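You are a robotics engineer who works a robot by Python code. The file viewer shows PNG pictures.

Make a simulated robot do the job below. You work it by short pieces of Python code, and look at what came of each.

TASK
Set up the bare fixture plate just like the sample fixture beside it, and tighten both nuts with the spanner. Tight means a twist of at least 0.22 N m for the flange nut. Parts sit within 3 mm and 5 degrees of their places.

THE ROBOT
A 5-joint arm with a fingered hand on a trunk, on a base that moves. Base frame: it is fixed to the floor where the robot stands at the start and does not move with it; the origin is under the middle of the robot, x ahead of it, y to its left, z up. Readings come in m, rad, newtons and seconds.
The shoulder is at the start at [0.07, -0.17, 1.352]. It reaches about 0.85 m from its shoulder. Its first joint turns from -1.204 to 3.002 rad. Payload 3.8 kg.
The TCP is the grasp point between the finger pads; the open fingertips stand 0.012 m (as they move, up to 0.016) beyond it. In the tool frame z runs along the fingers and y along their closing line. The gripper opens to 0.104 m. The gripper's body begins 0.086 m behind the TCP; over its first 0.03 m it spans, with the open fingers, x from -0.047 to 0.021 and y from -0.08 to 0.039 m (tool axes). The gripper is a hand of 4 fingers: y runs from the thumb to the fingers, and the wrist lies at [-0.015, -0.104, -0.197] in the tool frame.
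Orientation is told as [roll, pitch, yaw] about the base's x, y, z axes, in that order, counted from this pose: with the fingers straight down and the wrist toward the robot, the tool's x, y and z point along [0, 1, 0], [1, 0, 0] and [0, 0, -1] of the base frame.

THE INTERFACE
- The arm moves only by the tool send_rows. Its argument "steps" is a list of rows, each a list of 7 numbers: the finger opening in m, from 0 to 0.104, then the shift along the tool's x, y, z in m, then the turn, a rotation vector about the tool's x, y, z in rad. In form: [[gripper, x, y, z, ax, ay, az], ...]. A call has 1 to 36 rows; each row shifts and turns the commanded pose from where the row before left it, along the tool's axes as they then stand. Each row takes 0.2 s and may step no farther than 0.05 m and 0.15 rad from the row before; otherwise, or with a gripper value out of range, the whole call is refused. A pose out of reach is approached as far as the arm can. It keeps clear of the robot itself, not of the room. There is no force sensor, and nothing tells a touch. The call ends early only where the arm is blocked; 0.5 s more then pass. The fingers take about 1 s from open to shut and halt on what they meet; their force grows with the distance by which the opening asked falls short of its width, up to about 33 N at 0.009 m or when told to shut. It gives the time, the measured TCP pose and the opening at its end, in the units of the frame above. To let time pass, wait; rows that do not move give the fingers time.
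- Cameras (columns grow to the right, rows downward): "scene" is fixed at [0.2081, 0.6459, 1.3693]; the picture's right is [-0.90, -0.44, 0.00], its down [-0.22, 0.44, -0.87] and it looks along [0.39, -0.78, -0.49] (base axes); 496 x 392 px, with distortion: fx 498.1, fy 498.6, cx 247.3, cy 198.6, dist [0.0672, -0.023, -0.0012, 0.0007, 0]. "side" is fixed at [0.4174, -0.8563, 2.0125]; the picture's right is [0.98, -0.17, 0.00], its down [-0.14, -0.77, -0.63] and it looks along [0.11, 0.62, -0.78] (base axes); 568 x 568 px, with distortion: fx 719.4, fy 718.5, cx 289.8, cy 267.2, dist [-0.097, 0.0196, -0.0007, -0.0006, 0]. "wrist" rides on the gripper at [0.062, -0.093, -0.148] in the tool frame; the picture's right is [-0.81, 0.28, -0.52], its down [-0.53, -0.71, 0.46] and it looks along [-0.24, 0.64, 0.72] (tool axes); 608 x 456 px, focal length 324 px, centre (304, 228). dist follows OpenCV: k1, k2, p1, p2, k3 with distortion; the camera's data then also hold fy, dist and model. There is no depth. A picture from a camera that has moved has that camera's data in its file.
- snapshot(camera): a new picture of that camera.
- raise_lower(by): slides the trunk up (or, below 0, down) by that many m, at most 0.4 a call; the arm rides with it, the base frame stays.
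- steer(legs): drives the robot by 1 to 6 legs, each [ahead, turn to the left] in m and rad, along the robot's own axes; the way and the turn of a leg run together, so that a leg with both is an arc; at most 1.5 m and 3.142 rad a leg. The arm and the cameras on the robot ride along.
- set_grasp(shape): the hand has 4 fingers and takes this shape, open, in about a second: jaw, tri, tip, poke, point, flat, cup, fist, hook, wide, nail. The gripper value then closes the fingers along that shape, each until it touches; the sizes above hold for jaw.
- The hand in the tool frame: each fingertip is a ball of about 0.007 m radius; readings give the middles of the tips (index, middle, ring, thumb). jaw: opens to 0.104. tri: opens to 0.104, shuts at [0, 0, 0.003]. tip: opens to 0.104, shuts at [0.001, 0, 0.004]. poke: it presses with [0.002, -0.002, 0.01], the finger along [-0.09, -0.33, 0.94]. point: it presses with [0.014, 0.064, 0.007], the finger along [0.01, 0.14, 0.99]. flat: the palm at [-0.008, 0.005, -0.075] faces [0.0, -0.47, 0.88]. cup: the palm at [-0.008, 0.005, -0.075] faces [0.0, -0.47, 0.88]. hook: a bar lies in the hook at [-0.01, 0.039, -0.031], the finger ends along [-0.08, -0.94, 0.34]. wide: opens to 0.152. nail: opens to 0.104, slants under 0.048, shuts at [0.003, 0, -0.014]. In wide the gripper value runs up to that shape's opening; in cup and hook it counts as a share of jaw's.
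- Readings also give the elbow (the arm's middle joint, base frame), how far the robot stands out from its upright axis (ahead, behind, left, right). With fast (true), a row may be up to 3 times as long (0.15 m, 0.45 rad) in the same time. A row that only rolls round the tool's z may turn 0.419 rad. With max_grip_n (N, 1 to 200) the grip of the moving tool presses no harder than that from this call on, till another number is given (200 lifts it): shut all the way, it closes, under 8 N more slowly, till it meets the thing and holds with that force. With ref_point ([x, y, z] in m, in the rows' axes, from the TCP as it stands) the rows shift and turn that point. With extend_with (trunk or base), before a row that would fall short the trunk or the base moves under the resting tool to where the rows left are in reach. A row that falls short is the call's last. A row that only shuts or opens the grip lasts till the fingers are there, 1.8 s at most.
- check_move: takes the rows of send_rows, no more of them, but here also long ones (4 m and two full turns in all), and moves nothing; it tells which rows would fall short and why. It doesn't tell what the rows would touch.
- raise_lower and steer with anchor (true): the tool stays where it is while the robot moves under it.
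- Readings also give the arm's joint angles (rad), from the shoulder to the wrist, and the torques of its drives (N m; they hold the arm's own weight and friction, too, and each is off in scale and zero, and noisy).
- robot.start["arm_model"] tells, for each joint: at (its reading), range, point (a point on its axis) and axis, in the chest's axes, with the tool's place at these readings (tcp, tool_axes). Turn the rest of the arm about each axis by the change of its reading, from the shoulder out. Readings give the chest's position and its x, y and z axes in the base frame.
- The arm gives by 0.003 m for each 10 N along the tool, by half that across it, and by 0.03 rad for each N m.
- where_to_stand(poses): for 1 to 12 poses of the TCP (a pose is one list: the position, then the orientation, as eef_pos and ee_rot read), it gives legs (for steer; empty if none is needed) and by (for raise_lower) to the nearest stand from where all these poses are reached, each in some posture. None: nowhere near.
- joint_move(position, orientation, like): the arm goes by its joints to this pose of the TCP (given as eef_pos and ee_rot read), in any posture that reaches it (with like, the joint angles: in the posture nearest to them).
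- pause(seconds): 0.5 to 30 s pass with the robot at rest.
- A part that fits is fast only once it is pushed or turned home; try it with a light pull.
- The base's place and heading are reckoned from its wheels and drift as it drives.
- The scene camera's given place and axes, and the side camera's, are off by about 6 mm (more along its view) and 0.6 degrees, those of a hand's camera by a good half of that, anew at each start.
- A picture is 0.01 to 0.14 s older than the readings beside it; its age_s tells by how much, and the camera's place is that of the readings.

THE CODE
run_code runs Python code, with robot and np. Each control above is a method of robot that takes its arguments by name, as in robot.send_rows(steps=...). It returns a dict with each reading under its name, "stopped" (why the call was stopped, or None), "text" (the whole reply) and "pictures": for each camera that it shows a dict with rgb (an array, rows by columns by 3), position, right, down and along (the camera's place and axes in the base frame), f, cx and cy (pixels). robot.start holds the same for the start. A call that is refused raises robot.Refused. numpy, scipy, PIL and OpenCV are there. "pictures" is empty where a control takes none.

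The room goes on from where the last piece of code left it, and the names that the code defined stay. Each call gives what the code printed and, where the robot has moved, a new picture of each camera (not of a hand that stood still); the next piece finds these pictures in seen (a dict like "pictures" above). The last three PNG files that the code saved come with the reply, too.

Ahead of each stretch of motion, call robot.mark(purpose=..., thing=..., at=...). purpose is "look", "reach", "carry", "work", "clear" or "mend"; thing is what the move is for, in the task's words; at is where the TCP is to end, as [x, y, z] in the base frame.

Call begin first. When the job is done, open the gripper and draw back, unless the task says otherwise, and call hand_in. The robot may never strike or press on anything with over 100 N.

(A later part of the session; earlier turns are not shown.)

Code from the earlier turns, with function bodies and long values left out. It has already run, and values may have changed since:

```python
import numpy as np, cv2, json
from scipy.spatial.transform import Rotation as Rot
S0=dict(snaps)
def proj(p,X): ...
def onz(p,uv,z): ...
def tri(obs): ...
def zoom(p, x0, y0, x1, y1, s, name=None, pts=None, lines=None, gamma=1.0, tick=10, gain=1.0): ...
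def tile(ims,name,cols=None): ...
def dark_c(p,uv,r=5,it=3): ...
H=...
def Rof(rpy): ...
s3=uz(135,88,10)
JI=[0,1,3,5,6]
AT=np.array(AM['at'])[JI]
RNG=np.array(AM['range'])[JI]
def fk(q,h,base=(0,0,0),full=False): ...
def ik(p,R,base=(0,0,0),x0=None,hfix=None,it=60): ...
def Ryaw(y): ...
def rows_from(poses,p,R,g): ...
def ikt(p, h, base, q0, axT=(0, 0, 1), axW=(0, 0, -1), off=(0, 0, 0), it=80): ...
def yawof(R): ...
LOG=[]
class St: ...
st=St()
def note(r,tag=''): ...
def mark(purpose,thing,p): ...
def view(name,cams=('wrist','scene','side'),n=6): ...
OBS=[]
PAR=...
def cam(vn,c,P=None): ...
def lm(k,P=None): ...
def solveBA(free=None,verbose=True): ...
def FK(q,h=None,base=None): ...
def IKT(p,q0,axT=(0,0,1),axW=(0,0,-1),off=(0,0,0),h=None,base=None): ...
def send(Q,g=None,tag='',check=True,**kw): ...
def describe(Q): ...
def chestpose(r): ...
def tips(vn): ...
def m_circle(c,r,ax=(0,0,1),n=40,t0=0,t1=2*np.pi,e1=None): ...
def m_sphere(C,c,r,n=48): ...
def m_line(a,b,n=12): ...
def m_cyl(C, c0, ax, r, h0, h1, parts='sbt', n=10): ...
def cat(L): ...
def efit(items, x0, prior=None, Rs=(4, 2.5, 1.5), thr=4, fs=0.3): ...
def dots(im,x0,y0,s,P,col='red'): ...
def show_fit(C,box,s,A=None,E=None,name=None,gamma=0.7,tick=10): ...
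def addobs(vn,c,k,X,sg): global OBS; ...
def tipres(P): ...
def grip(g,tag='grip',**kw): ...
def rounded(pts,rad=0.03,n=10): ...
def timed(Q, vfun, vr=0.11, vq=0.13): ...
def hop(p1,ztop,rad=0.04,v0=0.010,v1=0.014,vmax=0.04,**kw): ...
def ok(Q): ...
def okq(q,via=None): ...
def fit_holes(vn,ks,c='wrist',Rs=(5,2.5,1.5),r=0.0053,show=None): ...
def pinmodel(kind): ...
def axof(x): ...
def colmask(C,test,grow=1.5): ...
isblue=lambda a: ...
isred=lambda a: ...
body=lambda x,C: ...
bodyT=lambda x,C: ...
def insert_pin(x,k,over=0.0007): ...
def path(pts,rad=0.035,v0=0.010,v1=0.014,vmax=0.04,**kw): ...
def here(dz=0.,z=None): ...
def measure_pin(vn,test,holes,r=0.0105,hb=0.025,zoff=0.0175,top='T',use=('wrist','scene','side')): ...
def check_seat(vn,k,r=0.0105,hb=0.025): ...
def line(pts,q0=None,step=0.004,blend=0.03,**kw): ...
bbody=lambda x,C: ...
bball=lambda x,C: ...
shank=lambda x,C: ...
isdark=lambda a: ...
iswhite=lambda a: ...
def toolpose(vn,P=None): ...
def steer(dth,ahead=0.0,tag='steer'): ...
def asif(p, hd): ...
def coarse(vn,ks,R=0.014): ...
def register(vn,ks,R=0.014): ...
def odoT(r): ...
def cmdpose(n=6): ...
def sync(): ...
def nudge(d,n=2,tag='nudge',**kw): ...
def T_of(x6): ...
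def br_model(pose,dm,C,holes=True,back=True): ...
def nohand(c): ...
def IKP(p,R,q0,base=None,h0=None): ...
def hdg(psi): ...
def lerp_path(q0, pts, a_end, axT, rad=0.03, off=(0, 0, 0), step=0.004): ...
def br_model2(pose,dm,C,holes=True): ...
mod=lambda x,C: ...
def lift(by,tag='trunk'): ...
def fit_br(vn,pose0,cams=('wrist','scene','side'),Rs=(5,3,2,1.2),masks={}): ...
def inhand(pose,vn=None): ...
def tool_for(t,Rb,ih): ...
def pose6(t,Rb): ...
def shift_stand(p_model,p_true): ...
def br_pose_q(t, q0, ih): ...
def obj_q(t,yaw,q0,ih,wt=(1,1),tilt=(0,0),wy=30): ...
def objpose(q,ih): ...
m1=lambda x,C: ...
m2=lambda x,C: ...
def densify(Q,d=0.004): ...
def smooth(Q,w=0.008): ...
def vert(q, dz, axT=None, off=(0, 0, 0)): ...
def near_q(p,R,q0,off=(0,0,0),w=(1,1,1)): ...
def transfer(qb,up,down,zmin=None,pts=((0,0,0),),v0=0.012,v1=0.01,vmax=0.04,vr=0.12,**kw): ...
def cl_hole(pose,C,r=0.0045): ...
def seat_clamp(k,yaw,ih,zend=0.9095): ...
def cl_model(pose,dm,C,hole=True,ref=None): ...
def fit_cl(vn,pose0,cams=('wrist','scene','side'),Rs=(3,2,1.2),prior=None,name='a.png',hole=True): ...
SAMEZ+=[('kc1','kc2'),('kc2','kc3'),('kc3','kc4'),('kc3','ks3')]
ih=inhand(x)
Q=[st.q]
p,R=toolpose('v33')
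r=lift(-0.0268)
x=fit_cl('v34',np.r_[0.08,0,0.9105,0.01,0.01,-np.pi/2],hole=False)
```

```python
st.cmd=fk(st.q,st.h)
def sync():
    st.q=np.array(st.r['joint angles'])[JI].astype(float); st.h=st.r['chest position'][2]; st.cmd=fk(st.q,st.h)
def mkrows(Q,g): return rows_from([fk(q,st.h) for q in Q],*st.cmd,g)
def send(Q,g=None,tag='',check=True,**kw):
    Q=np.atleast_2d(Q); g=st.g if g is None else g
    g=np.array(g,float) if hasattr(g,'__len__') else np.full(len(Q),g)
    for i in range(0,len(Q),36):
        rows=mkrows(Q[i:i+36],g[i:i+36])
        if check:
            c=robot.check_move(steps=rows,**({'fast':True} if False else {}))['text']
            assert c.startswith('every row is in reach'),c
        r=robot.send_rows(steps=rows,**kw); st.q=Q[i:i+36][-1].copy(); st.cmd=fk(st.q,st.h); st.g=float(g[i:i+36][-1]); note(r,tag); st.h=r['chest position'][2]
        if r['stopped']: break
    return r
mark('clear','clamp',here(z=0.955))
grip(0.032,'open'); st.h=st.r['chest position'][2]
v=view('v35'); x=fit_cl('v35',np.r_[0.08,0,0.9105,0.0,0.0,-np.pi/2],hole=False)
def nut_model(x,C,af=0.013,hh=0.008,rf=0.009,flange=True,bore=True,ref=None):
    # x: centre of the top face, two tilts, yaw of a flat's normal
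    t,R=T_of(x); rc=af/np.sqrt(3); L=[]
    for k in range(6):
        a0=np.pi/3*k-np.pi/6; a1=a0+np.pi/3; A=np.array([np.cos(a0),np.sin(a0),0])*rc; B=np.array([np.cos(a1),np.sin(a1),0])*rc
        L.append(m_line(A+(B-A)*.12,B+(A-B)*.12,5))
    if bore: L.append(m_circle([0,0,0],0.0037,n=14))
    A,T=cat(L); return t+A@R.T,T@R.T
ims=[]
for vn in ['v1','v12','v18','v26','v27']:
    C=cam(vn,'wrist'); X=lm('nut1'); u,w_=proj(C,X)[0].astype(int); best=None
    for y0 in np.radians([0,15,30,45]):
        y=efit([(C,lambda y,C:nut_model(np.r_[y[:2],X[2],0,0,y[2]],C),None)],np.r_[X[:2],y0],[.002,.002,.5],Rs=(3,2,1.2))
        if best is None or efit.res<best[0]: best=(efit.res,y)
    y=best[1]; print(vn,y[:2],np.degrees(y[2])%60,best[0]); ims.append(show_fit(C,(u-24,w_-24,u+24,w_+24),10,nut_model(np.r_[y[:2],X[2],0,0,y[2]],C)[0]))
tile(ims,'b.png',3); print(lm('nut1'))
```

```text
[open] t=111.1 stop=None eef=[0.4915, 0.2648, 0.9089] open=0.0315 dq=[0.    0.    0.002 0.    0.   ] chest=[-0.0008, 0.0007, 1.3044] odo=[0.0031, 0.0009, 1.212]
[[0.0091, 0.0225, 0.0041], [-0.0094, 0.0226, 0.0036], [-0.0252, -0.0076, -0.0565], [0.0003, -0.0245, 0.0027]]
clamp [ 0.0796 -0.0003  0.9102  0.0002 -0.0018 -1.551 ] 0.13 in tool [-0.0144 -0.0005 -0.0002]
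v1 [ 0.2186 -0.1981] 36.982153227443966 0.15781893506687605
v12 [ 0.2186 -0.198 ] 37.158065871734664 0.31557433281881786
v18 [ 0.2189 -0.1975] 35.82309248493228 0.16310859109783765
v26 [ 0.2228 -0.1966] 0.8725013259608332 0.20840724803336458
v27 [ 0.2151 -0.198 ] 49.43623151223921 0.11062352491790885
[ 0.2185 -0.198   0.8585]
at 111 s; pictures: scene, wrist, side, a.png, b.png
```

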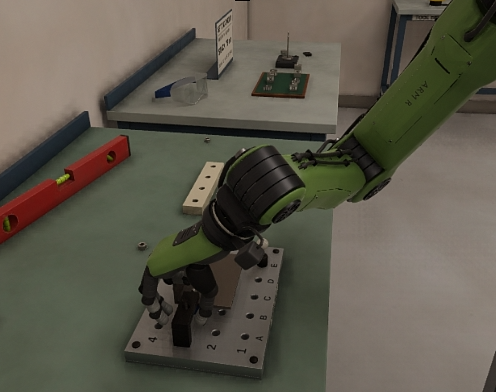

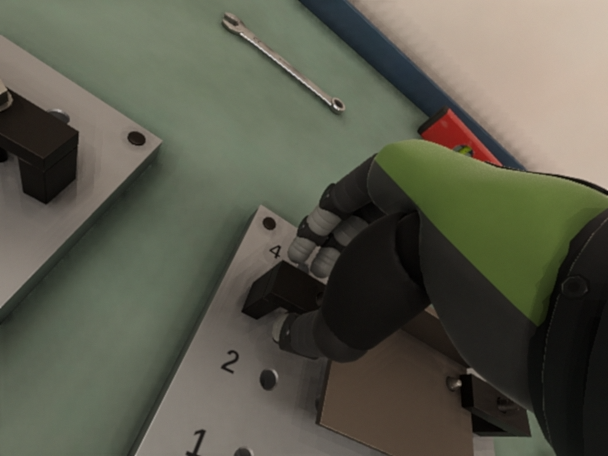

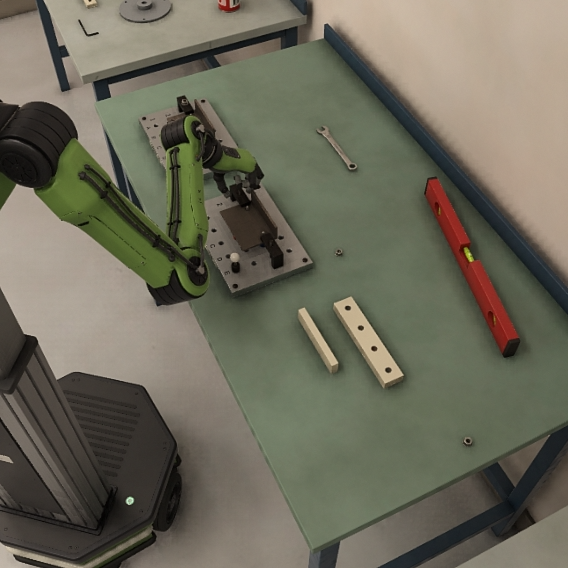

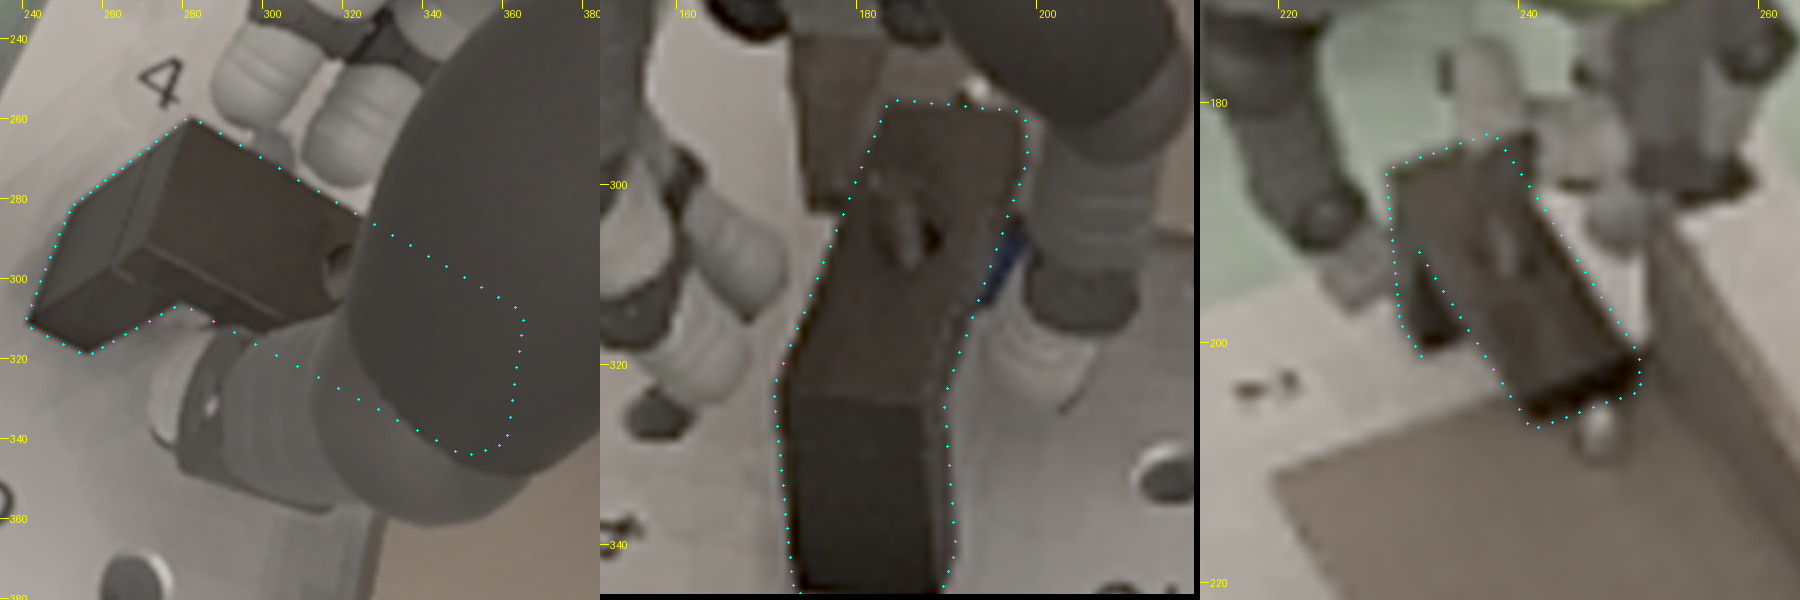

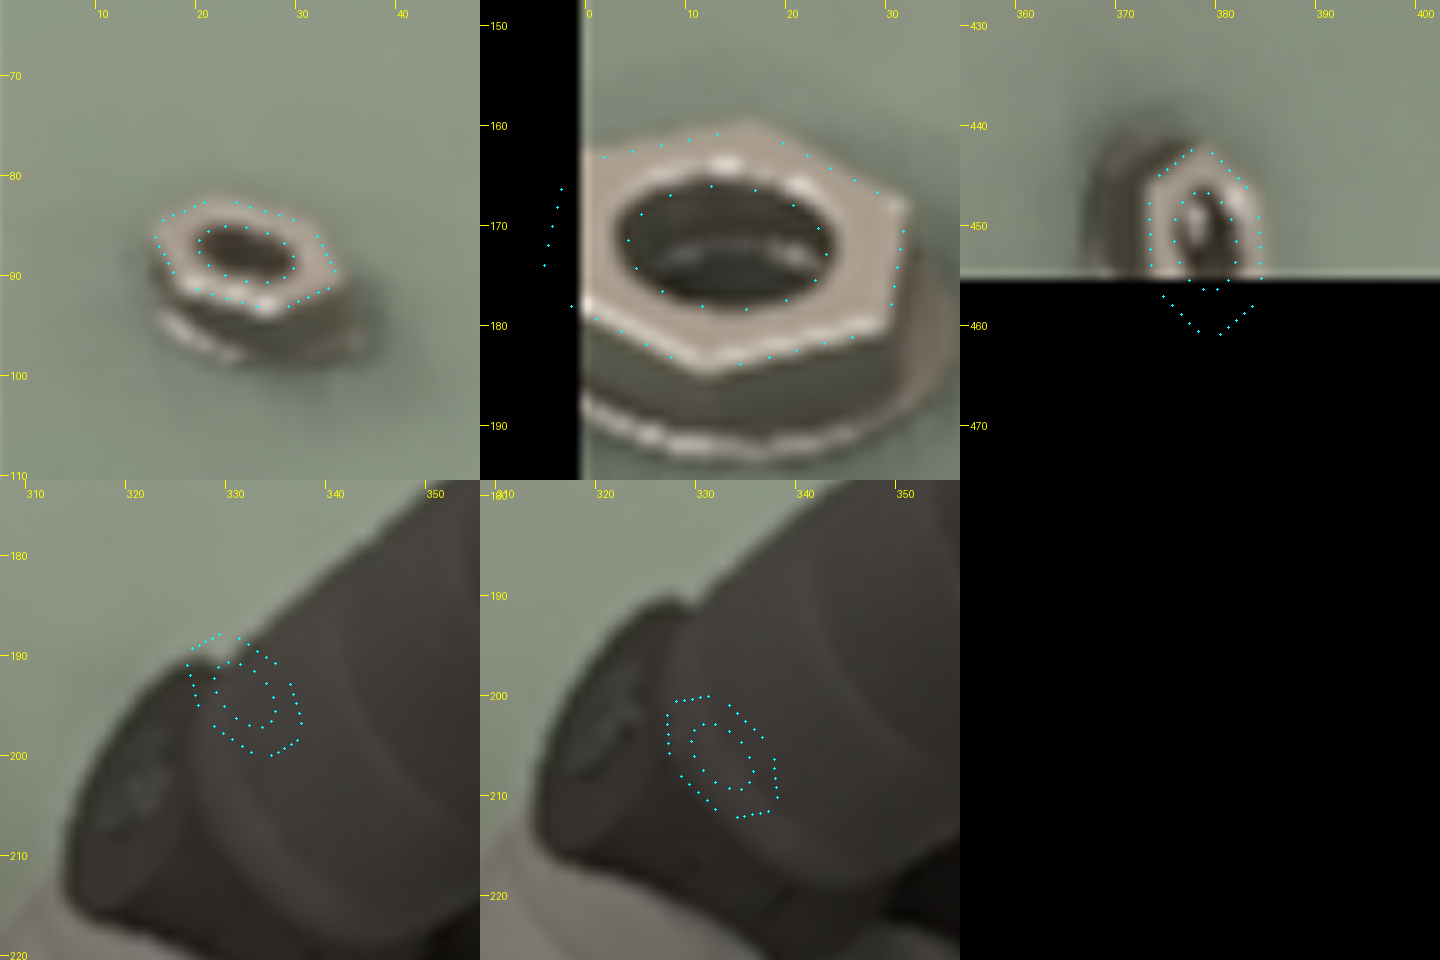

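```python
def yaw_q(p,psi,h,base,q0,off=(0,0,0),wx=1.0,wy=1.0):
    # exact place and yaw, least tilt (wx: about tool x, wy: about tool y)
    q=np.array(q0,float); off=np.array(off,float); Rt=Ryaw(psi)
    for _ in range(25):
        p1,R1,pts,axs=fk(q,h,base,True); p1=p1+R1@off; e=Rt.T@Rot.from_matrix(Rt@R1.T).as_rotvec()
        W=np.array([wx,wy,30.]); J=np.vstack([300*np.cross(axs,p1-pts).T,W[:,None]*(Rt.T@axs.T)]); r=np.r_[300*(p-p1),W*e]
        d=np.linalg.solve(J.T@J+1e-4*np.eye(5),J.T@r); m=np.abs(d).max()
        if m>0.25: d*=0.25/m
        q=np.clip(q+d,RNG[:,0]+0.015,RNG[:,1]-0.015)
        if m<1e-5: break
    return q,np.hypot(e[0],e[1]),np.linalg.norm(p-p1)+0.02*abs(e[2]),e
def sweep(p,h,base,q0,tmax):
    psi0=yawof(fk(q0,h,base)[1]); out=[]
    for sg in (-1,1):
        q=q0.copy(); psi=psi0
        for i in range(60):
            q1,t,e,_=yaw_q(p,psi+sg*np.radians(3),h,base,q)
            if e>3e-4 or t>tmax or np.abs(q1-q).max()>0.25: break
            q=q1; psi+=sg*np.radians(3)
        out.append(np.degrees(psi))
    return out
res_=[]; pA=np.array([0.08,0,0.928])
for hd in range(30,125,8):
    bb=(*st.base[:2],np.radians(hd))
    for h in [1.25,1.3,1.35,1.4,1.44,1.48]:
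        seen_=[]
        for q0 in [AT,np.array([-1.0,1.7,1.5,0.6,1.0]),np.array([-0.3,0.66,1.9,-1.3,1.3]),np.array([-0.6,0.8,1.8,-1.3,2.0])]:
            q,e=ikt(pA,h,bb,q0,it=30)
            if e<1e-5 and not any(np.abs(q-s).max()<0.02 for s in seen_):
                seen_.append(q); a,b_=sweep(pA,h,bb,q,np.radians(5)); res_.append((b_-a,hd,h,a,b_,*q))
res_.sort(reverse=True)
for r_ in res_[:25]: print(np.round(r_,2))
print([np.round(r_,2) for r_ in res_ if r_[1]==54])
```

```text
[129.    70.     1.44 -42.31  86.69  -0.84   1.12   1.86  -0.74   1.67]
[126.    70.     1.44 -40.4   85.6   -0.95   1.28   1.62   0.03   1.19]
[ 96.    62.     1.44 -69.68  26.32  -0.37   0.7    1.87  -1.32   1.47]
[ 63.    62.     1.4  -52.71  10.29  -0.2    0.65   1.9   -1.79   1.74]
[ 57.    62.     1.48 -24.45  32.55  -0.41   0.67   1.74  -1.01   1.26]
[ 54.    78.     1.48 -20.79  33.21  -0.8    0.93   1.76  -0.98   1.94]
[ 45.    62.     1.48 -92.08 -47.08   0.11   0.46   1.33  -1.92   2.31]
[ 45.    54.     1.3  109.7  154.7   -0.99   2.02   1.6    0.65   0.97]
[ 36.    54.     1.35 -30.57   5.43  -0.14   0.62   2.07  -1.69   1.27]
[ 33.    54.     1.4  -16.68  16.32  -0.22   0.6    1.96  -1.4    1.16]
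[27.   78.    1.44 -3.39 23.61 -1.01  1.19  1.9  -0.96  2.18]
[27.   54.    1.48 -0.36 26.64 -0.25  0.52  1.71 -1.    0.94]
[27.   54.    1.44 -6.18 20.82 -0.25  0.57  1.84 -1.19  1.05]
[24.   78.    1.48 67.1  91.1  -0.95  1.11  1.42  0.2   1.05]
[24.   86.    1.48 -8.98 15.02 -0.99  1.01  1.75 -0.97  2.26]
[ 24.    62.     1.35 114.15 138.15  -1.09   1.85   1.5    0.69   0.83]
[  21.     54.      1.48 -117.12  -96.12    0.39    0.34    1.     -1.98    2.6 ]
[ 21.    46.     1.25  87.26 108.26  -0.81   2.1    1.85   0.29   1.41]
[ 21.    46.     1.3  -11.35   9.65   0.04   0.48   2.14  -1.74   0.88]
[21.   46.    1.3  25.28 46.28 -1.05  2.33  2.13 -0.73  2.5 ]
[18.   46.    1.48  8.64 26.64 -0.11  0.37  1.66 -0.99  0.64]
[18.   46.    1.44  5.58 23.58 -0.12  0.4   1.8  -1.15  0.71]
[18.   46.    1.4   1.95 19.95 -0.1   0.43  1.92 -1.31  0.77]
[18.   46.    1.35 -3.16 14.84 -0.05  0.46  2.04 -1.53  0.84]
[ 18.    78.     1.44  99.68 117.68  -1.08   1.32   1.36   0.53   0.87]
[array([ 45.  ,  54.  ,   1.3 , 109.7 , 154.7 ,  -0.99,   2.02,   1.6 ,   0.65,   0.97]), array([ 36.  ,  54.  ,   1.35, -30.57,   5.43,  -0.14,   0.62,   2.07,  -1.69,   1.27]), array([ 33.  ,  54.  ,   1.4 , -16.68,  16.32,  -0.22,   0.6 ,   1.96,  -1.4 ,   1.16]), array([27.  , 54.  ,  1.48, -0.36, 26.64, -0.25,  0.52,  1.71, -1.  ,  0.94]), array([27.  , 54.  ,  1.44, -6.18, 20.82, -0.25,  0.57,  1.84, -1.19,  1.05]), array([  21.  ,   54.  ,    1.48, -117.12,  -96.12,    0.39,    0.34,    1.  ,   -1.98,    2.6 ]), array([ 15.  ,  54.  ,   1.3 , -20.04,  -5.04,  -0.02,   0.63,   2.14,  -1.96,   1.36])]
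at 111 s; pictures: none, as the robot has not moved
```

```python
def stroke_qs(p,psis,h,base,q0,off=(0,0,0),**kw):
    Q=[];T=[];q=np.array(q0,float)
    for ps in psis:
        q,t,e,ev=yaw_q(np.array(p,float),np.radians(ps),h,base,q,off,**kw); Q.append(q); T.append(np.degrees(t) if e<3e-4 else 99)
    return np.array(Q),np.array(T)
psis=np.arange(100,-21,-5.)
for hd in [60,62,64,66,68,70,72,74]:
    bb=(*st.base[:2],np.radians(hd)); best=None
    for h in np.arange(1.38,1.486,0.005):
        Q,T=stroke_qs([0.08,0,0.927],psis,h,bb,[-0.95,1.28,1.62,0.03,1.19])
        if best is None or T.max()<best[0]: best=(T.max(),h,Q,T)
    x_,e=ik(np.array([0.2186,-0.198,0.862]),Ryaw(np.radians(37)),bb,np.array([-0.9,1.2,1.0,0.5,1.3,1.42]))
    print(hd,round(best[1],3),best[3][::3].round(1),'q1min %.2f'%best[2][:,0].min(),'maxdq %.2f'%np.abs(np.diff(best[2],axis=0)).max(),'| pick',x_.round(2),e>1e-5)
```

```text
60 1.38 [15.2  7.4  3.   3.5  6.1  7.3  5.8  3.1  0.7] q1min -0.89 maxdq 0.12 | pick [-0.9   1.3   1.2   0.12  1.61  1.36] False
62 1.39 [12.3  4.5  0.1  1.   4.   5.9  5.4  3.5  1.6] q1min -0.94 maxdq 0.11 | pick [-0.88  1.24  1.15  0.15  1.59  1.37] False
64 1.4 [10.3  2.4  2.4  1.2  2.   4.5  4.9  3.8  2.5] q1min -0.97 maxdq 0.10 | pick [-0.87  1.19  1.1   0.18  1.56  1.38] False
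66 1.41 [8.8 1.  4.  2.9 0.3 3.1 4.2 3.9 3.2] q1min -1.00 maxdq 0.11 | pick [-0.85  1.14  1.04  0.21  1.54  1.39] False
68 1.42 [7.9 0.  5.  4.3 1.2 1.8 3.5 3.9 3.8] q1min -1.02 maxdq 0.12 | pick [-0.83  1.09  0.97  0.24  1.52  1.4 ] False
70 1.43 [7.3 0.6 5.7 5.4 2.6 0.5 2.8 3.9 4.4] q1min -1.03 maxdq 0.12 | pick [-0.81  1.05  0.9   0.28  1.49  1.41] False
72 1.44 [6.9 1.  6.  6.3 3.8 0.6 2.  3.7 4.8] q1min -1.03 maxdq 0.11 | pick [-0.78  1.01  0.82  0.33  1.48  1.42] False
74 1.45 [6.8 1.2 6.3 6.9 4.8 1.7 1.2 3.4 5.1] q1min -1.03 maxdq 0.11 | pick [-0.76  0.97  0.74  0.37  1.46  1.43] False
at 111 s; pictures: none, as the robot has not moved
```

```python
NUT1=np.array([0.2186,-0.198,0.8587]); psi=np.radians(37)
print(st.h,IKP([*NUT1[:2],0.862],Ryaw(psi),[-0.9,1.5,1.3,0.1,1.7]))
for z in [0.862,0.885]:
    q,t,e,ev=yaw_q(np.r_[NUT1[:2],z],psi,st.h,st.base,[-0.9,1.5,1.3,0.1,1.7]); print(z,q,np.degrees(ev),e)
    q=IKT(np.r_[NUT1[:2],z],q,(0,1,0),hdg(psi)); describe([q])
```

```text
1.3044 (array([-0.9336,  1.5271,  1.3711,  0.0447,  1.735 ]), np.float64(1.312548415146725))
0.862 [-0.9766  1.5829  1.31    0.1767  1.8407] [-2.831  -4.3312  0.0027] 1.3620937903001454e-05
[-0.91  1.51  1.29  0.22  1.79] [ 0.219 -0.198  0.862] yaw 37 tilt 6.6
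0.885 [-0.9838  1.6132  1.1772  0.4508  1.9678] [ -5.8492 -13.6796   0.0088] 2.628434050850987e-05
[-0.88  1.5   1.15  0.49  1.88] [ 0.219 -0.198  0.885] yaw 37 tilt 17.2
at 111 s; pictures: none, as the robot has not moved
```

```python
r=lift(0.048)
mark('reach','flange nut',[*NUT1[:2],0.862])
r=note(robot.set_grasp(shape='tip'),'tip'); st.shape='tip'; st.g=0.104; print(r['fingertips']); sync()
qg,hg=IKP([*NUT1[:2],0.862],Ryaw(psi),[-0.9,1.5,1.3,0.1,1.7]); print(st.h-hg)
Qr=transfer(qg,0.0,0.012,zmin=lambda s:0.95-0.035*max(0,s-0.65)/0.35,pts=[(0,0.03,0),(0,-0.03,0)],v0=0.02,v1=0.012); describe(Qr); print(ok(Qr))
```

```text
[trunk] t=112.3 stop=None eef=[0.4914, 0.2672, 0.9555] open=0.0321 dq=[ 0.003  0.002  0.006 -0.009 -0.002] chest=[0.0002, 0.0008, 1.3481] odo=[0.0031, 0.0009, 1.212]
[-0.802, 0.138]
[tip] t=113.2 stop=None eef=[0.4907, 0.2647, 0.9558] open=0.0998 dq=[ 0.002  0.     0.001 -0.001  0.   ] chest=[0.0, 0.0007, 1.348] odo=[0.0031, 0.0009, 1.212]
[[-0.0008, 0.0579, 0.0033], [-0.0092, -0.0042, -0.0453], [-0.0256, -0.0073, -0.0559], [-0.0002, -0.0592, 0.0015]]
0.035451584853273266
[-0.07  0.61  2.12 -1.66  1.07] [0.089 0.01  0.956] yaw -0 tilt 2.9
[-0.14  0.68  2.11 -1.53  1.13] [0.106 0.002 0.957] yaw 2 tilt 6.9
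[-0.2   0.76  2.1  -1.41  1.18] [ 0.122 -0.006  0.958] yaw 5 tilt 10.6
[-0.26  0.84  2.07 -1.28  1.24] [ 0.137 -0.014  0.959] yaw 8 tilt 13.7
[-0.32  0.93  2.04 -1.15  1.29] [ 0.152 -0.022  0.96 ] yaw 11 tilt 16.1
[-0.38  1.02  2.   -1.02  1.35] [ 0.167 -0.03   0.961] yaw 15 tilt 17.7
[-0.44  1.11  1.95 -0.9   1.41] [ 0.181 -0.038  0.962] yaw 19 tilt 18.6
[-0.49  1.21  1.9  -0.77  1.47] [ 0.195 -0.047  0.962] yaw 23 tilt 18.7
[-0.55  1.3   1.83 -0.64  1.53] [ 0.207 -0.057  0.961] yaw 27 tilt 18.0
[-0.61  1.38  1.76 -0.51  1.59] [ 0.218 -0.068  0.959] yaw 30 tilt 16.5
[-0.67  1.45  1.69 -0.39  1.64] [ 0.227 -0.08   0.955] yaw 33 tilt 14.3
[-0.73  1.5   1.61 -0.26  1.68] [ 0.232 -0.096  0.949] yaw 36 tilt 11.6
[-0.79  1.55  1.53 -0.13  1.72] [ 0.235 -0.114  0.941] yaw 38 tilt 8.5
[-0.85  1.57  1.45 -0.    1.75] [ 0.234 -0.136  0.932] yaw 39 tilt 5.2
[-0.9   1.59  1.37  0.11  1.78] [ 0.23  -0.162  0.923] yaw 40 tilt 3.3
[-0.94  1.59  1.32  0.19  1.8 ] [ 0.224 -0.181  0.915] yaw 40 tilt 4.2
[-0.96  1.58  1.3   0.21  1.8 ] [ 0.219 -0.196  0.908] yaw 40 tilt 4.8
[-0.95  1.55  1.35  0.1   1.76] [ 0.219 -0.198  0.9  ] yaw 38 tilt 1.5
[-0.93  1.53  1.37  0.04  1.74] [ 0.219 -0.198  0.897] yaw 37 tilt 0.0
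every row is in reach
at 113 s; pictures: scene, wrist, side
```

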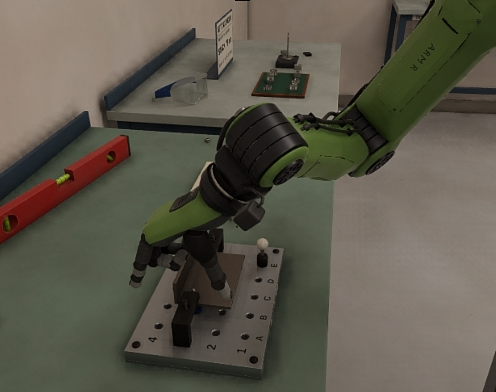

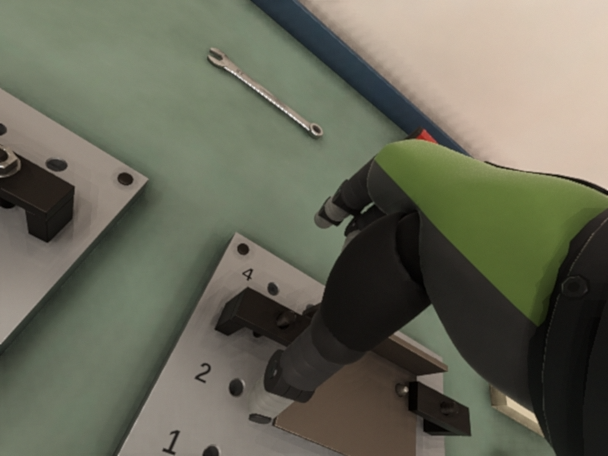

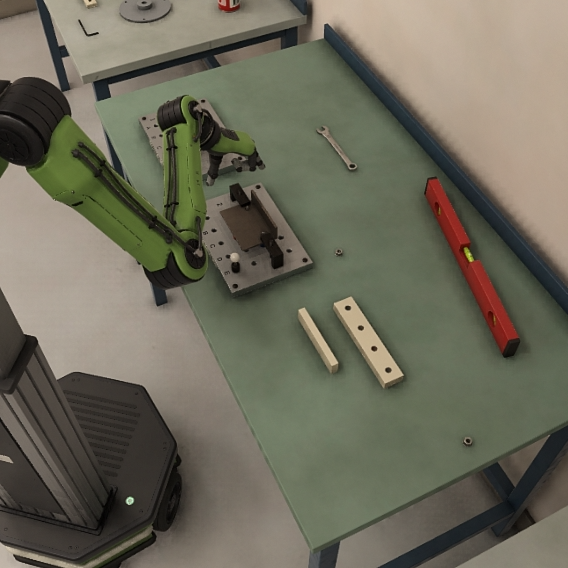

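```python
Qr=transfer(qg,0.0,0.0,zmin=lambda s:0.955-0.06*max(0,s-0.6)/0.4,pts=[(0,0.03,0),(0,-0.03,0)],v0=0.02,v1=0.012)
print([round(min((FK(q)[0]+FK(q)[1]@np.array(c))[2] for c in [(0,0.04,0.011),(0,-0.04,0.011)]),3) for q in Qr])
r=send(Qr,0.026,tag='to nut1'); print(r['fingertips'])
v=view('v36'); C=cam('v36','wrist'); print(toolpose('v36')[0],FK(st.q)[0])
y=efit([(C,lambda y,C:nut_model(np.r_[y[:2],NUT1[2],0,0,y[2]],C),None)],np.r_[NUT1[:2],psi],[.002,.002,.2],Rs=(3,2,1.2)); print(y,np.degrees(y[2]))
show_fit(C,(230,220,350,350),8,np.r_[nut_model(np.r_[y[:2],NUT1[2],0,0,y[2]],C)[0],tips('v36')],name='a.png')
zoom(v['scene'],105,170,185,260,11,'b.png',gamma=0.6)
```

```text
[np.float64(0.944), np.float64(0.943), np.float64(0.943), np.float64(0.944), np.float64(0.944), np.float64(0.944), np.float64(0.942), np.float64(0.939), np.float64(0.932), np.float64(0.923), np.float64(0.914), np.float64(0.904), np.float64(0.896), np.float64(0.891), np.float64(0.887), np.float64(0.886)]
[to nut1] t=116.3 stop=None eef=[0.6792, 0.1591, 0.9203] open=0.0252 dq=[ 0.1096 -0.0161  0.1959 -0.3187 -0.072 ] chest=[0.0007, -0.0005, 1.35] odo=[0.0031, 0.0009, 1.212]
time: 116.3
eef_pos: [0.6792, 0.1591, 0.9203]
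ee_rot: [-0.1, -0.118, 0.924]
opening: 0.0252
shape: tip
fingertips: [[0.0005, 0.0196, 0.0035], [-0.009, -0.0035, -0.047], [-0.025, -0.0083, -0.055], [0.0008, -0.0205, 0.0024]]
joint angles: [-0.824, 1.511, 0.0, 1.567, 0.0, -0.274, 1.663]
joint torques: [4.87, 10.17, -0.02, -0.52, 0.09, -0.26, 0.07]
elbow: [0.4998, -0.1102, 1.3125]
out of reach, approached as far as the arm can: row 13 (row 13: the arm can't take that pose from this posture; short by 0.024 m and 0.07 rad)
joints allow a turn about the tool's z of: [0.0, -0.175]
trunk travel left (down, up): [-0.802, 0.138]
robot x, y, heading: [0.0031, 0.0009, 1.212]
stands out: [0.431, 0.272, 0.309, 0.623]
chest position: [0.0007, -0.0005, 1.35]
chest axes: [[0.3509, 0.9364, -0.0001], [-0.9364, 0.3509, 0.0001], [0.0001, 0.0001, 1.0]]
[[0.0005, 0.0196, 0.0035], [-0.009, -0.0035, -0.047], [-0.025, -0.0083, -0.055], [0.0008, -0.0205, 0.0024]]
[ 0.2274 -0.1443  0.9215] [ 0.2186 -0.198   0.8995]
[ 0.2187 -0.198   0.6534] 37.43606723742029
at 116 s; pictures: scene, wrist, side, a.png, b.png
```

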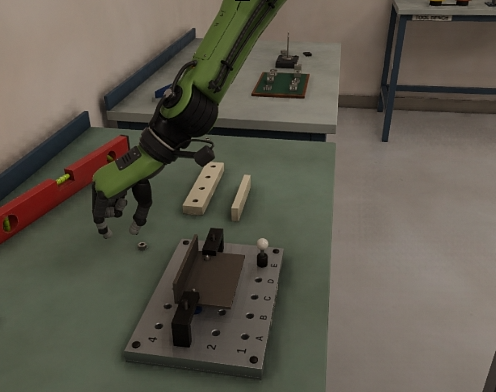

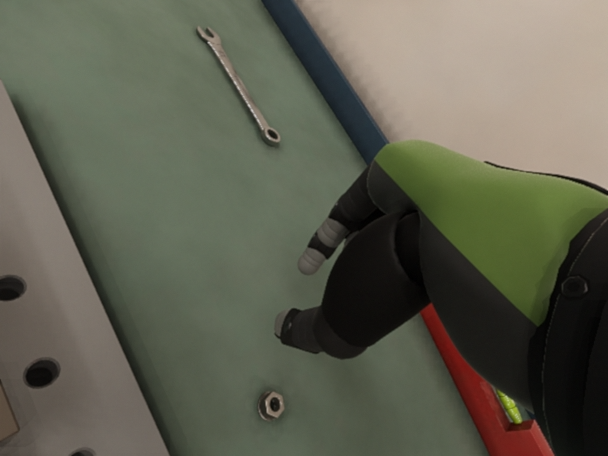

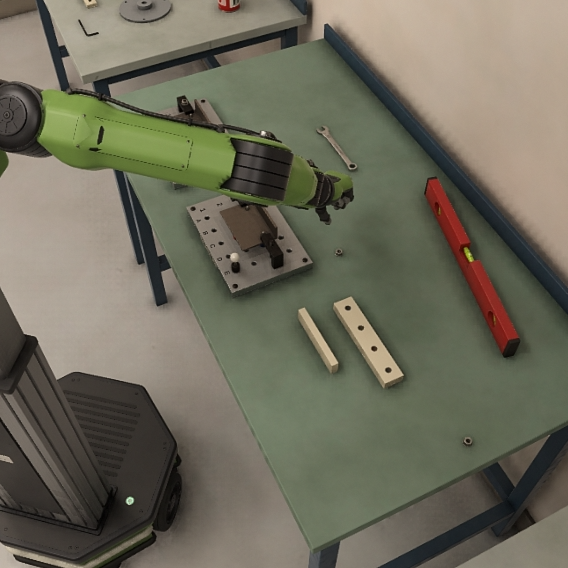

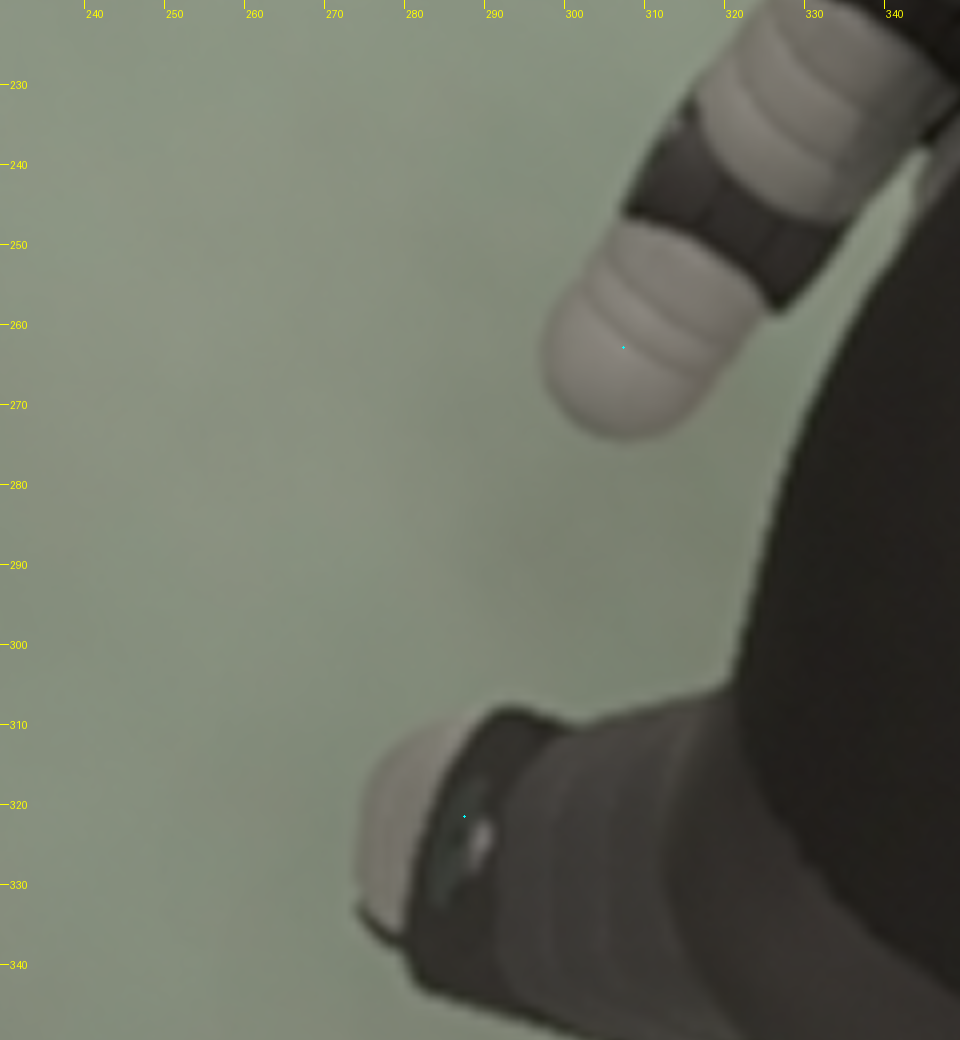

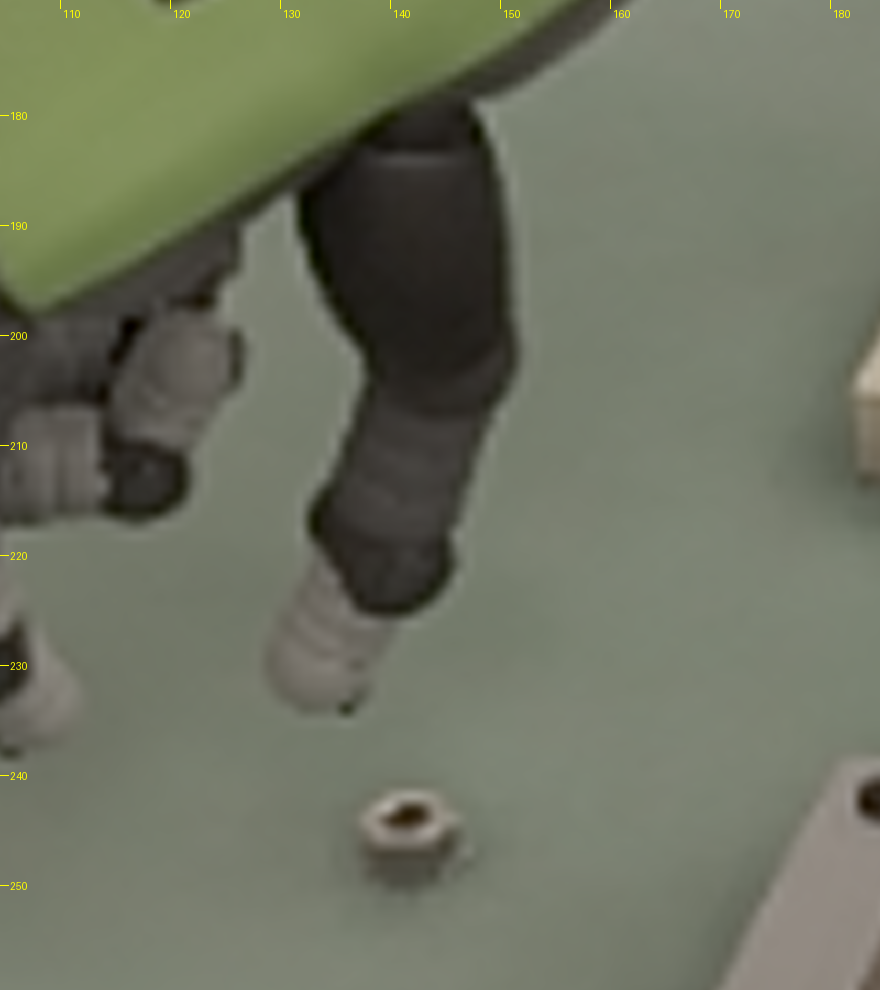

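```python
sync(); st.g=0.026
pc,Rc=cmdpose(3); pm,Rm=fk(st.q,st.h,odoT(st.r)); print('cmd-read',(pc-pm)*1000,Rot.from_matrix(Rc@Rm.T).as_rotvec()*1000)
def normal6(q):
    # direction of twist (m, rad) that the five joints cannot make
    p,R,pts,axs=fk(q,0,full=True); J=np.vstack([np.cross(axs,p-pts).T,axs.T]); n=np.linalg.svd(J)[0][:,-1]; return n/np.linalg.norm(n[3:])
n=normal6(st.q); print('now',n,' start',normal6(AT))
Rn=fk(st.q,0)[1]
def passes(dp,dr): return robot.check_move(steps=[[float(st.g),*map(float,Rn.T@dp),*map(float,Rn.T@dr)]])['text'].startswith('every')
def bis(f,hi):
    lo=0
    for _ in range(7):
        m=(lo+hi)/2
        if f(m): lo=m
        else: hi=m
    return lo
for sg in (1,-1):
    a=bis(lambda m:passes(np.array([0,0,sg*m]),np.zeros(3)),0.016); b_=bis(lambda m:passes(np.zeros(3),sg*m*n[3:]),0.1); print(sg,'dz',a,'-> rad',a*n[2],'rot',b_)
print([round(float(np.linalg.norm(normal6(q)[:3])),1) for q in Qr])
```

```text
cmd-read [-2.009  -0.5578  2.1672] [1.3102 0.082  1.8794]
now [-10.0463   1.5947  10.5521   0.0461  -0.958    0.2832]  start [ 3.9932 -1.3638 -4.0979  0.7031 -0.5215  0.4834]
1 dz 0.0022500000000000003 -> rad 0.02374219210976462 rot 0.06484375
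-1 dz 0.0055 -> rad 0.05803646960164684 rot 0.09921875000000001
[2.3, 2.2, 2.1, 1.9, 1.7, 1.6, 1.9, 3.0, 4.7, 7.0, 10.2, 14.7, 18.0, 16.5, 14.6, 13.8]
at 116 s; pictures: scene, wrist, side
```

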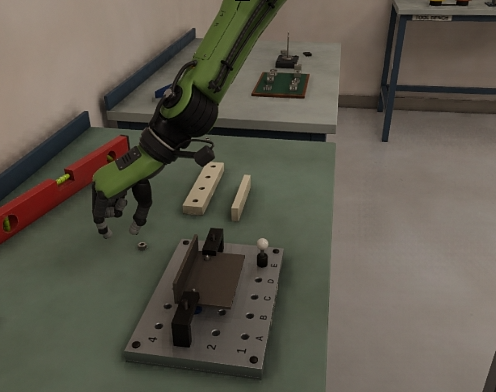

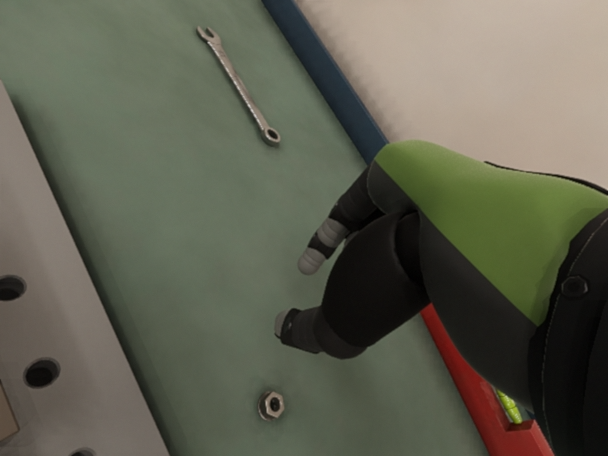

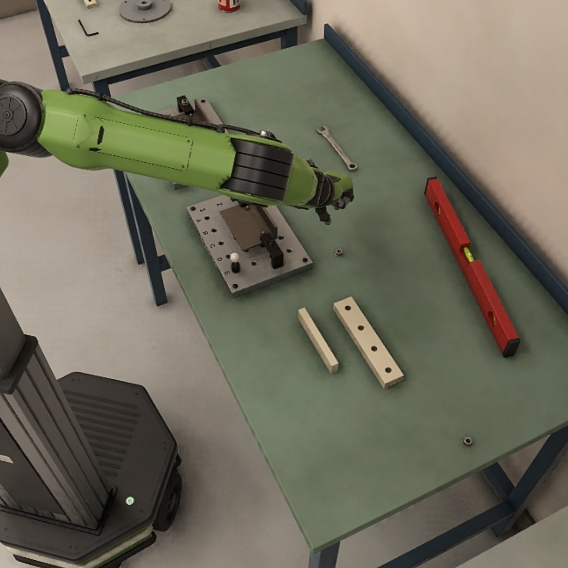

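```python
def sync(n=5):
    st.q=np.array(st.r['joint angles'])[JI].astype(float); st.h=st.r['chest position'][2]
    pc,Rc=cmdpose(n); c,Cx=chestpose(st.r); st.cmd=(Cx.T@(pc-c)+[0,0,st.h],Cx.T@Rc); pm,Rm=fk(st.q,st.h)
    print('sync: cmd-read mm',((st.cmd[0]-pm)*1000).round(1),'mrad',(Rot.from_matrix(st.cmd[1]@Rm.T).as_rotvec()*1000).round(1))
def send(Q,g=None,tag='',check=True,**kw):
    Q=np.atleast_2d(Q); g=st.g if g is None else g
    g=np.array(g,float) if hasattr(g,'__len__') else np.full(len(Q),g)
    for i in range(0,len(Q),36):
        rows=mkrows(Q[i:i+36],g[i:i+36])
        if check:
            c=robot.check_move(steps=rows)['text']
            assert c.startswith('every row is in reach'),c
        r=robot.send_rows(steps=rows,**kw); st.q=Q[i:i+36][-1].copy(); st.cmd=fk(st.q,st.h); st.g=float(g[i:i+36][-1]); note(r,tag)
        qr=np.array(r['joint angles'])[JI]; e=FK(qr,r['chest position'][2])[0]-FK(st.q)[0]; st.h=r['chest position'][2]; print('   reached-planned mm',(e*1000).round(1))
        if r['stopped'] or 'out of reach' in r['text']:
            sync(); raise RuntimeError('fell short')
    return r
def margin(Q,ds=(-3,-2,-1,0,1,2,3)):
    Q=np.atleast_2d(Q)[:36]; s=''
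    for d in ds:
        rows=rows_from([fk(q,st.h+d/1000) for q in Q],*st.cmd,st.g); s+=f" {d}:{'ok' if robot.check_move(steps=rows)['text'].startswith('every') else 'NO'}"
    print('margin',s)
sync()
C=cam('v36','wrist'); print(fit_holes('v36',['B4','C4'])); 
y=efit([(C,lambda y,C:nut_model(np.r_[y[:2],NUT1[2],0,0,y[2]],C),None)],np.r_[NUT1[:2],psi],[.002,.002,.2],Rs=(3,2,1.2)); print(y)
qg,hg=IKP([*NUT1[:2],0.862],Ryaw(psi),[-0.9,1.5,1.3,0.1,1.7])
Qr=timed(np.array([st.q+(qg-st.q)*s for s in np.linspace(0,1,30)]),lambda p:0.018); describe(Qr); margin(Qr)
```

```text
sync: cmd-read mm [-1.1  1.7  2.4] mrad [ 0.7 -1.4  1.7]
{}
[ 0.2187 -0.198   0.6534]
[-0.84  1.51  1.54 -0.23  1.67] [ 0.227 -0.151  0.918] yaw 36 tilt 7.8
[-0.87  1.52  1.49 -0.15  1.69] [ 0.225 -0.165  0.911] yaw 36 tilt 5.5
[-0.9   1.52  1.44 -0.06  1.71] [ 0.223 -0.179  0.905] yaw 36 tilt 3.1
[-0.92  1.53  1.39  0.01  1.73] [ 0.22  -0.192  0.901] yaw 37 tilt 1.0
[-0.93  1.53  1.37  0.04  1.74] [ 0.219 -0.198  0.899] yaw 37 tilt 0.0
margin  -3:NO -2:NO -1:ok 0:ok 1:ok 2:ok 3:ok
at 116 s; pictures: scene, wrist, side
```

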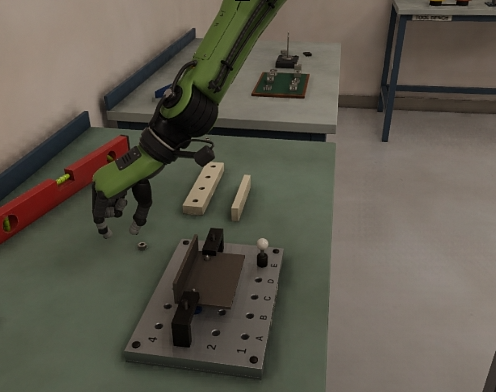

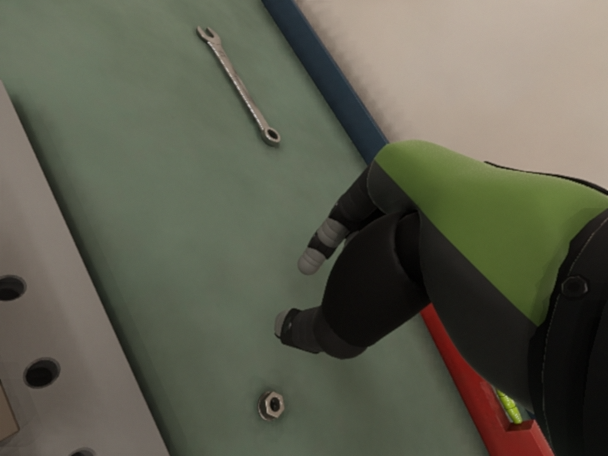

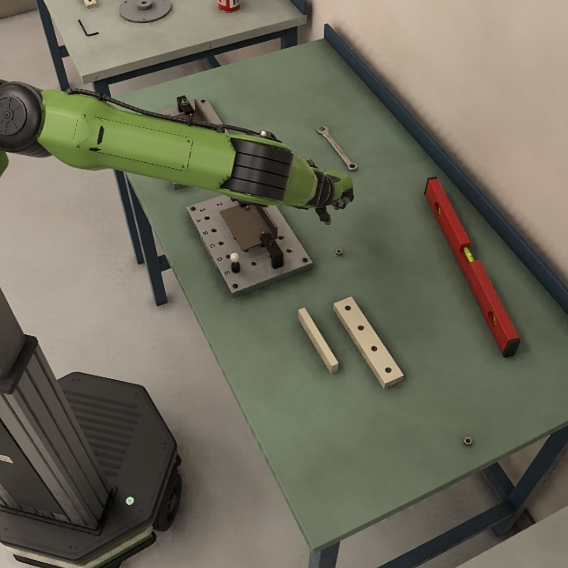

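```python
r=send(Qr,tag='to nut1'); print(r['fingertips'])
v=view('v37'); C=cam('v37','wrist'); print(toolpose('v37')[0],FK(st.q)[0])
y=efit([(C,lambda y,C:nut_model(np.r_[y[:2],NUT1[2],0,0,y[2]],C),None)],np.r_[NUT1[:2],psi],[.002,.002,.2],Rs=(3,2,1.2)); print(y,np.degrees(y[2]))
show_fit(C,(230,240,340,350),9,np.r_[nut_model(np.r_[y[:2],NUT1[2],0,0,y[2]],C)[0],tips('v37')],name='a.png')
Cc_=cam('v37','scene'); show_fit(Cc_,(110,190,175,260),13,np.r_[tips('v37'),nut_model(np.r_[NUT1,0,0,psi],C)[0]],name='b.png',gamma=0.6)
margin([st.q],(-5,-4,-3,-2,-1,0,1,2,3,4,5,6,7))
```

```text
[to nut1] t=117.2 stop=None eef=[0.6836, 0.1389, 0.9119] open=0.0252 dq=[ 0.0646 -0.0051  0.1179 -0.1927 -0.039 ] chest=[0.0006, -0.0007, 1.3503] odo=[0.0031, 0.0009, 1.212]
time: 117.2
eef_pos: [0.6836, 0.1389, 0.9119]
ee_rot: [-0.062, -0.073, 0.934]
opening: 0.0252
shape: tip
fingertips: [[0.0005, 0.0196, 0.0035], [-0.009, -0.0035, -0.047], [-0.025, -0.0083, -0.055], [0.0008, -0.0205, 0.0024]]
joint angles: [-0.869, 1.522, 0.0, 1.489, 0.0, -0.148, 1.696]
joint torques: [3.73, 10.64, -0.01, -0.79, 0.08, -0.26, 0.11]
elbow: [0.5042, -0.1054, 1.3156]
out of reach, approached as far as the arm can: row 3 (row 3: the arm can't take that pose from this posture; short by 0.017 m and 0.035 rad)
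joints allow a turn about the tool's z of: [0.175, 0.0]
trunk travel left (down, up): [-0.802, 0.138]
robot x, y, heading: [0.0031, 0.0009, 1.212]
stands out: [0.415, 0.272, 0.309, 0.636]
chest position: [0.0006, -0.0007, 1.3503]
chest axes: [[0.351, 0.9364, 0.0001], [-0.9364, 0.351, 0.0001], [0.0, -0.0001, 1.0]]
   reached-planned mm [ 7.1 33.6 12.4]
sync: cmd-read mm [ 1.8  0.7 -3.1] mrad [0.6 0.7 0.5]
Traceback (most recent call last):
  File "code83", line 2, in <module>
    r=send(Qr,tag='to nut1'); print(r['fingertips'])
  File "code82", line 17, in send
    sync(); raise RuntimeError('fell short')
            ^^^^^^^^^^^^^^^^^^^^^^^^^^^^^^^^
RuntimeError: fell short
at 117 s; pictures: scene, wrist, side
```

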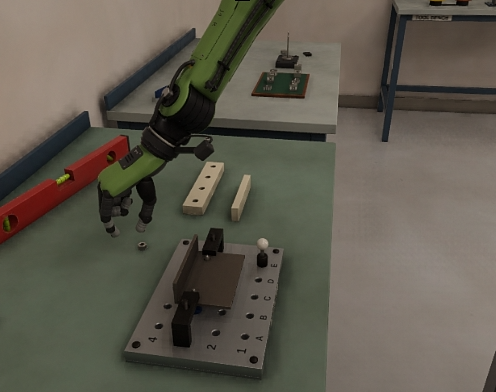

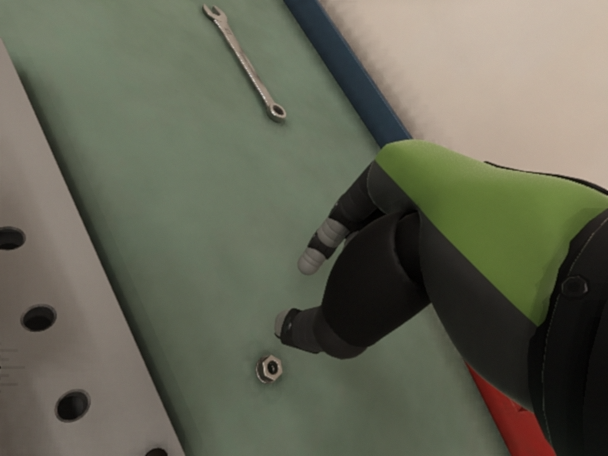

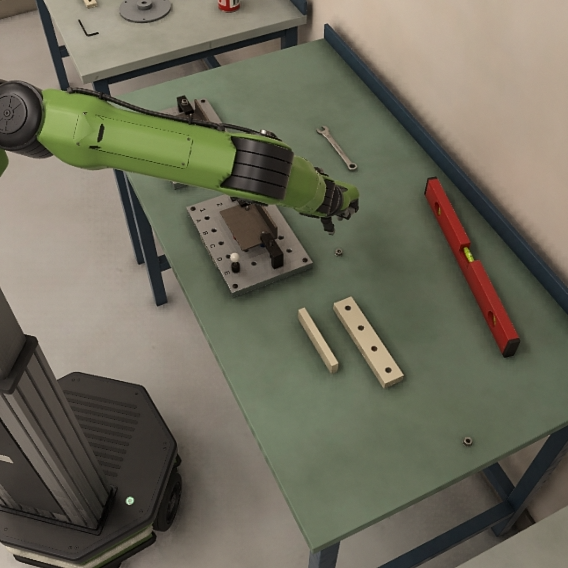

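```python
Rn=fk(st.q,0)[1]; n=normal6(st.q); print(n)
s=''
for d in np.arange(-8,10.1,1): s+=f" {d:.0f}:{'ok' if passes(np.array([0,0,d/1000]),np.zeros(3)) else 'NO'}"
print(s)
key='fingertips at the last pose, as now bent (base frame)'
tp=np.array(st.r['fingertips']); c,Cx=chestpose(st.r); pm,Rm=fk(st.q,0)
print('read tips',c+(pm+tp@Rm.T)@Cx.T)
print('eef tips',np.array(st.r['eef_pos'])+tp@Rof(st.r['ee_rot']).T)
print(robot.check_move(steps=[[0.026,0,0,0,0,0,0]])['text'])
for l in LOG[-7:]:
    c,Cx=chestpose(l); pm,Rm=fk(np.array(l['joint angles'])[JI],0); print(l['tag'],((np.array(l['eef_pos'])-(c+Cx@pm))*1000).round(1),l['chest position'],l['trunk travel left (down, up)'])
```

```text
[-11.2235   3.267   13.1993  -0.2917  -0.9565   0.0096]
 -8:NO -7:NO -6:NO -5:NO -4:NO -3:ok -2:ok -1:ok 0:ok 1:ok 2:ok 3:ok 4:ok 5:NO 6:NO 7:NO 8:NO 9:NO 10:NO
read tips [[0.6953 0.1548 0.91  ]
 [0.6845 0.1295 0.9591]
 [0.6937 0.1159 0.9677]
 [0.6712 0.1228 0.9081]]
eef tips [[0.6951 0.155  0.9098]
 [0.6843 0.1297 0.959 ]
 [0.6936 0.1161 0.9676]
 [0.671  0.123  0.908 ]]
every row is in reach
fingertips at the last pose, as now bent (base frame): [[0.696, 0.157, 0.907], [0.684, 0.131, 0.956], [0.694, 0.118, 0.965], [0.671, 0.124, 0.905]]
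hover c2 [ 2.  -0.3 -0.2] [0.0006, 0.0, 1.3273] [-0.78, 0.16]
trunk [ 1.9 -1.3 -0.3] [-0.0011, 0.0007, 1.3044] [-0.754, 0.186]
open [ 2.1 -1.5 -0.6] [-0.0008, 0.0007, 1.3044] [-0.754, 0.186]
trunk [0.7 1.3 0.3] [0.0002, 0.0008, 1.3481] [-0.802, 0.138]
tip [ 0.1 -1.8 -0.3] [0.0, 0.0007, 1.348] [-0.802, 0.138]
to nut1 [-0.1  0.5 -1.3] [0.0007, -0.0005, 1.35] [-0.802, 0.138]
to nut1 [-0.1  0.2 -0.1] [0.0006, -0.0007, 1.3503] [-0.802, 0.138]
at 117 s; pictures: scene, wrist, side
```

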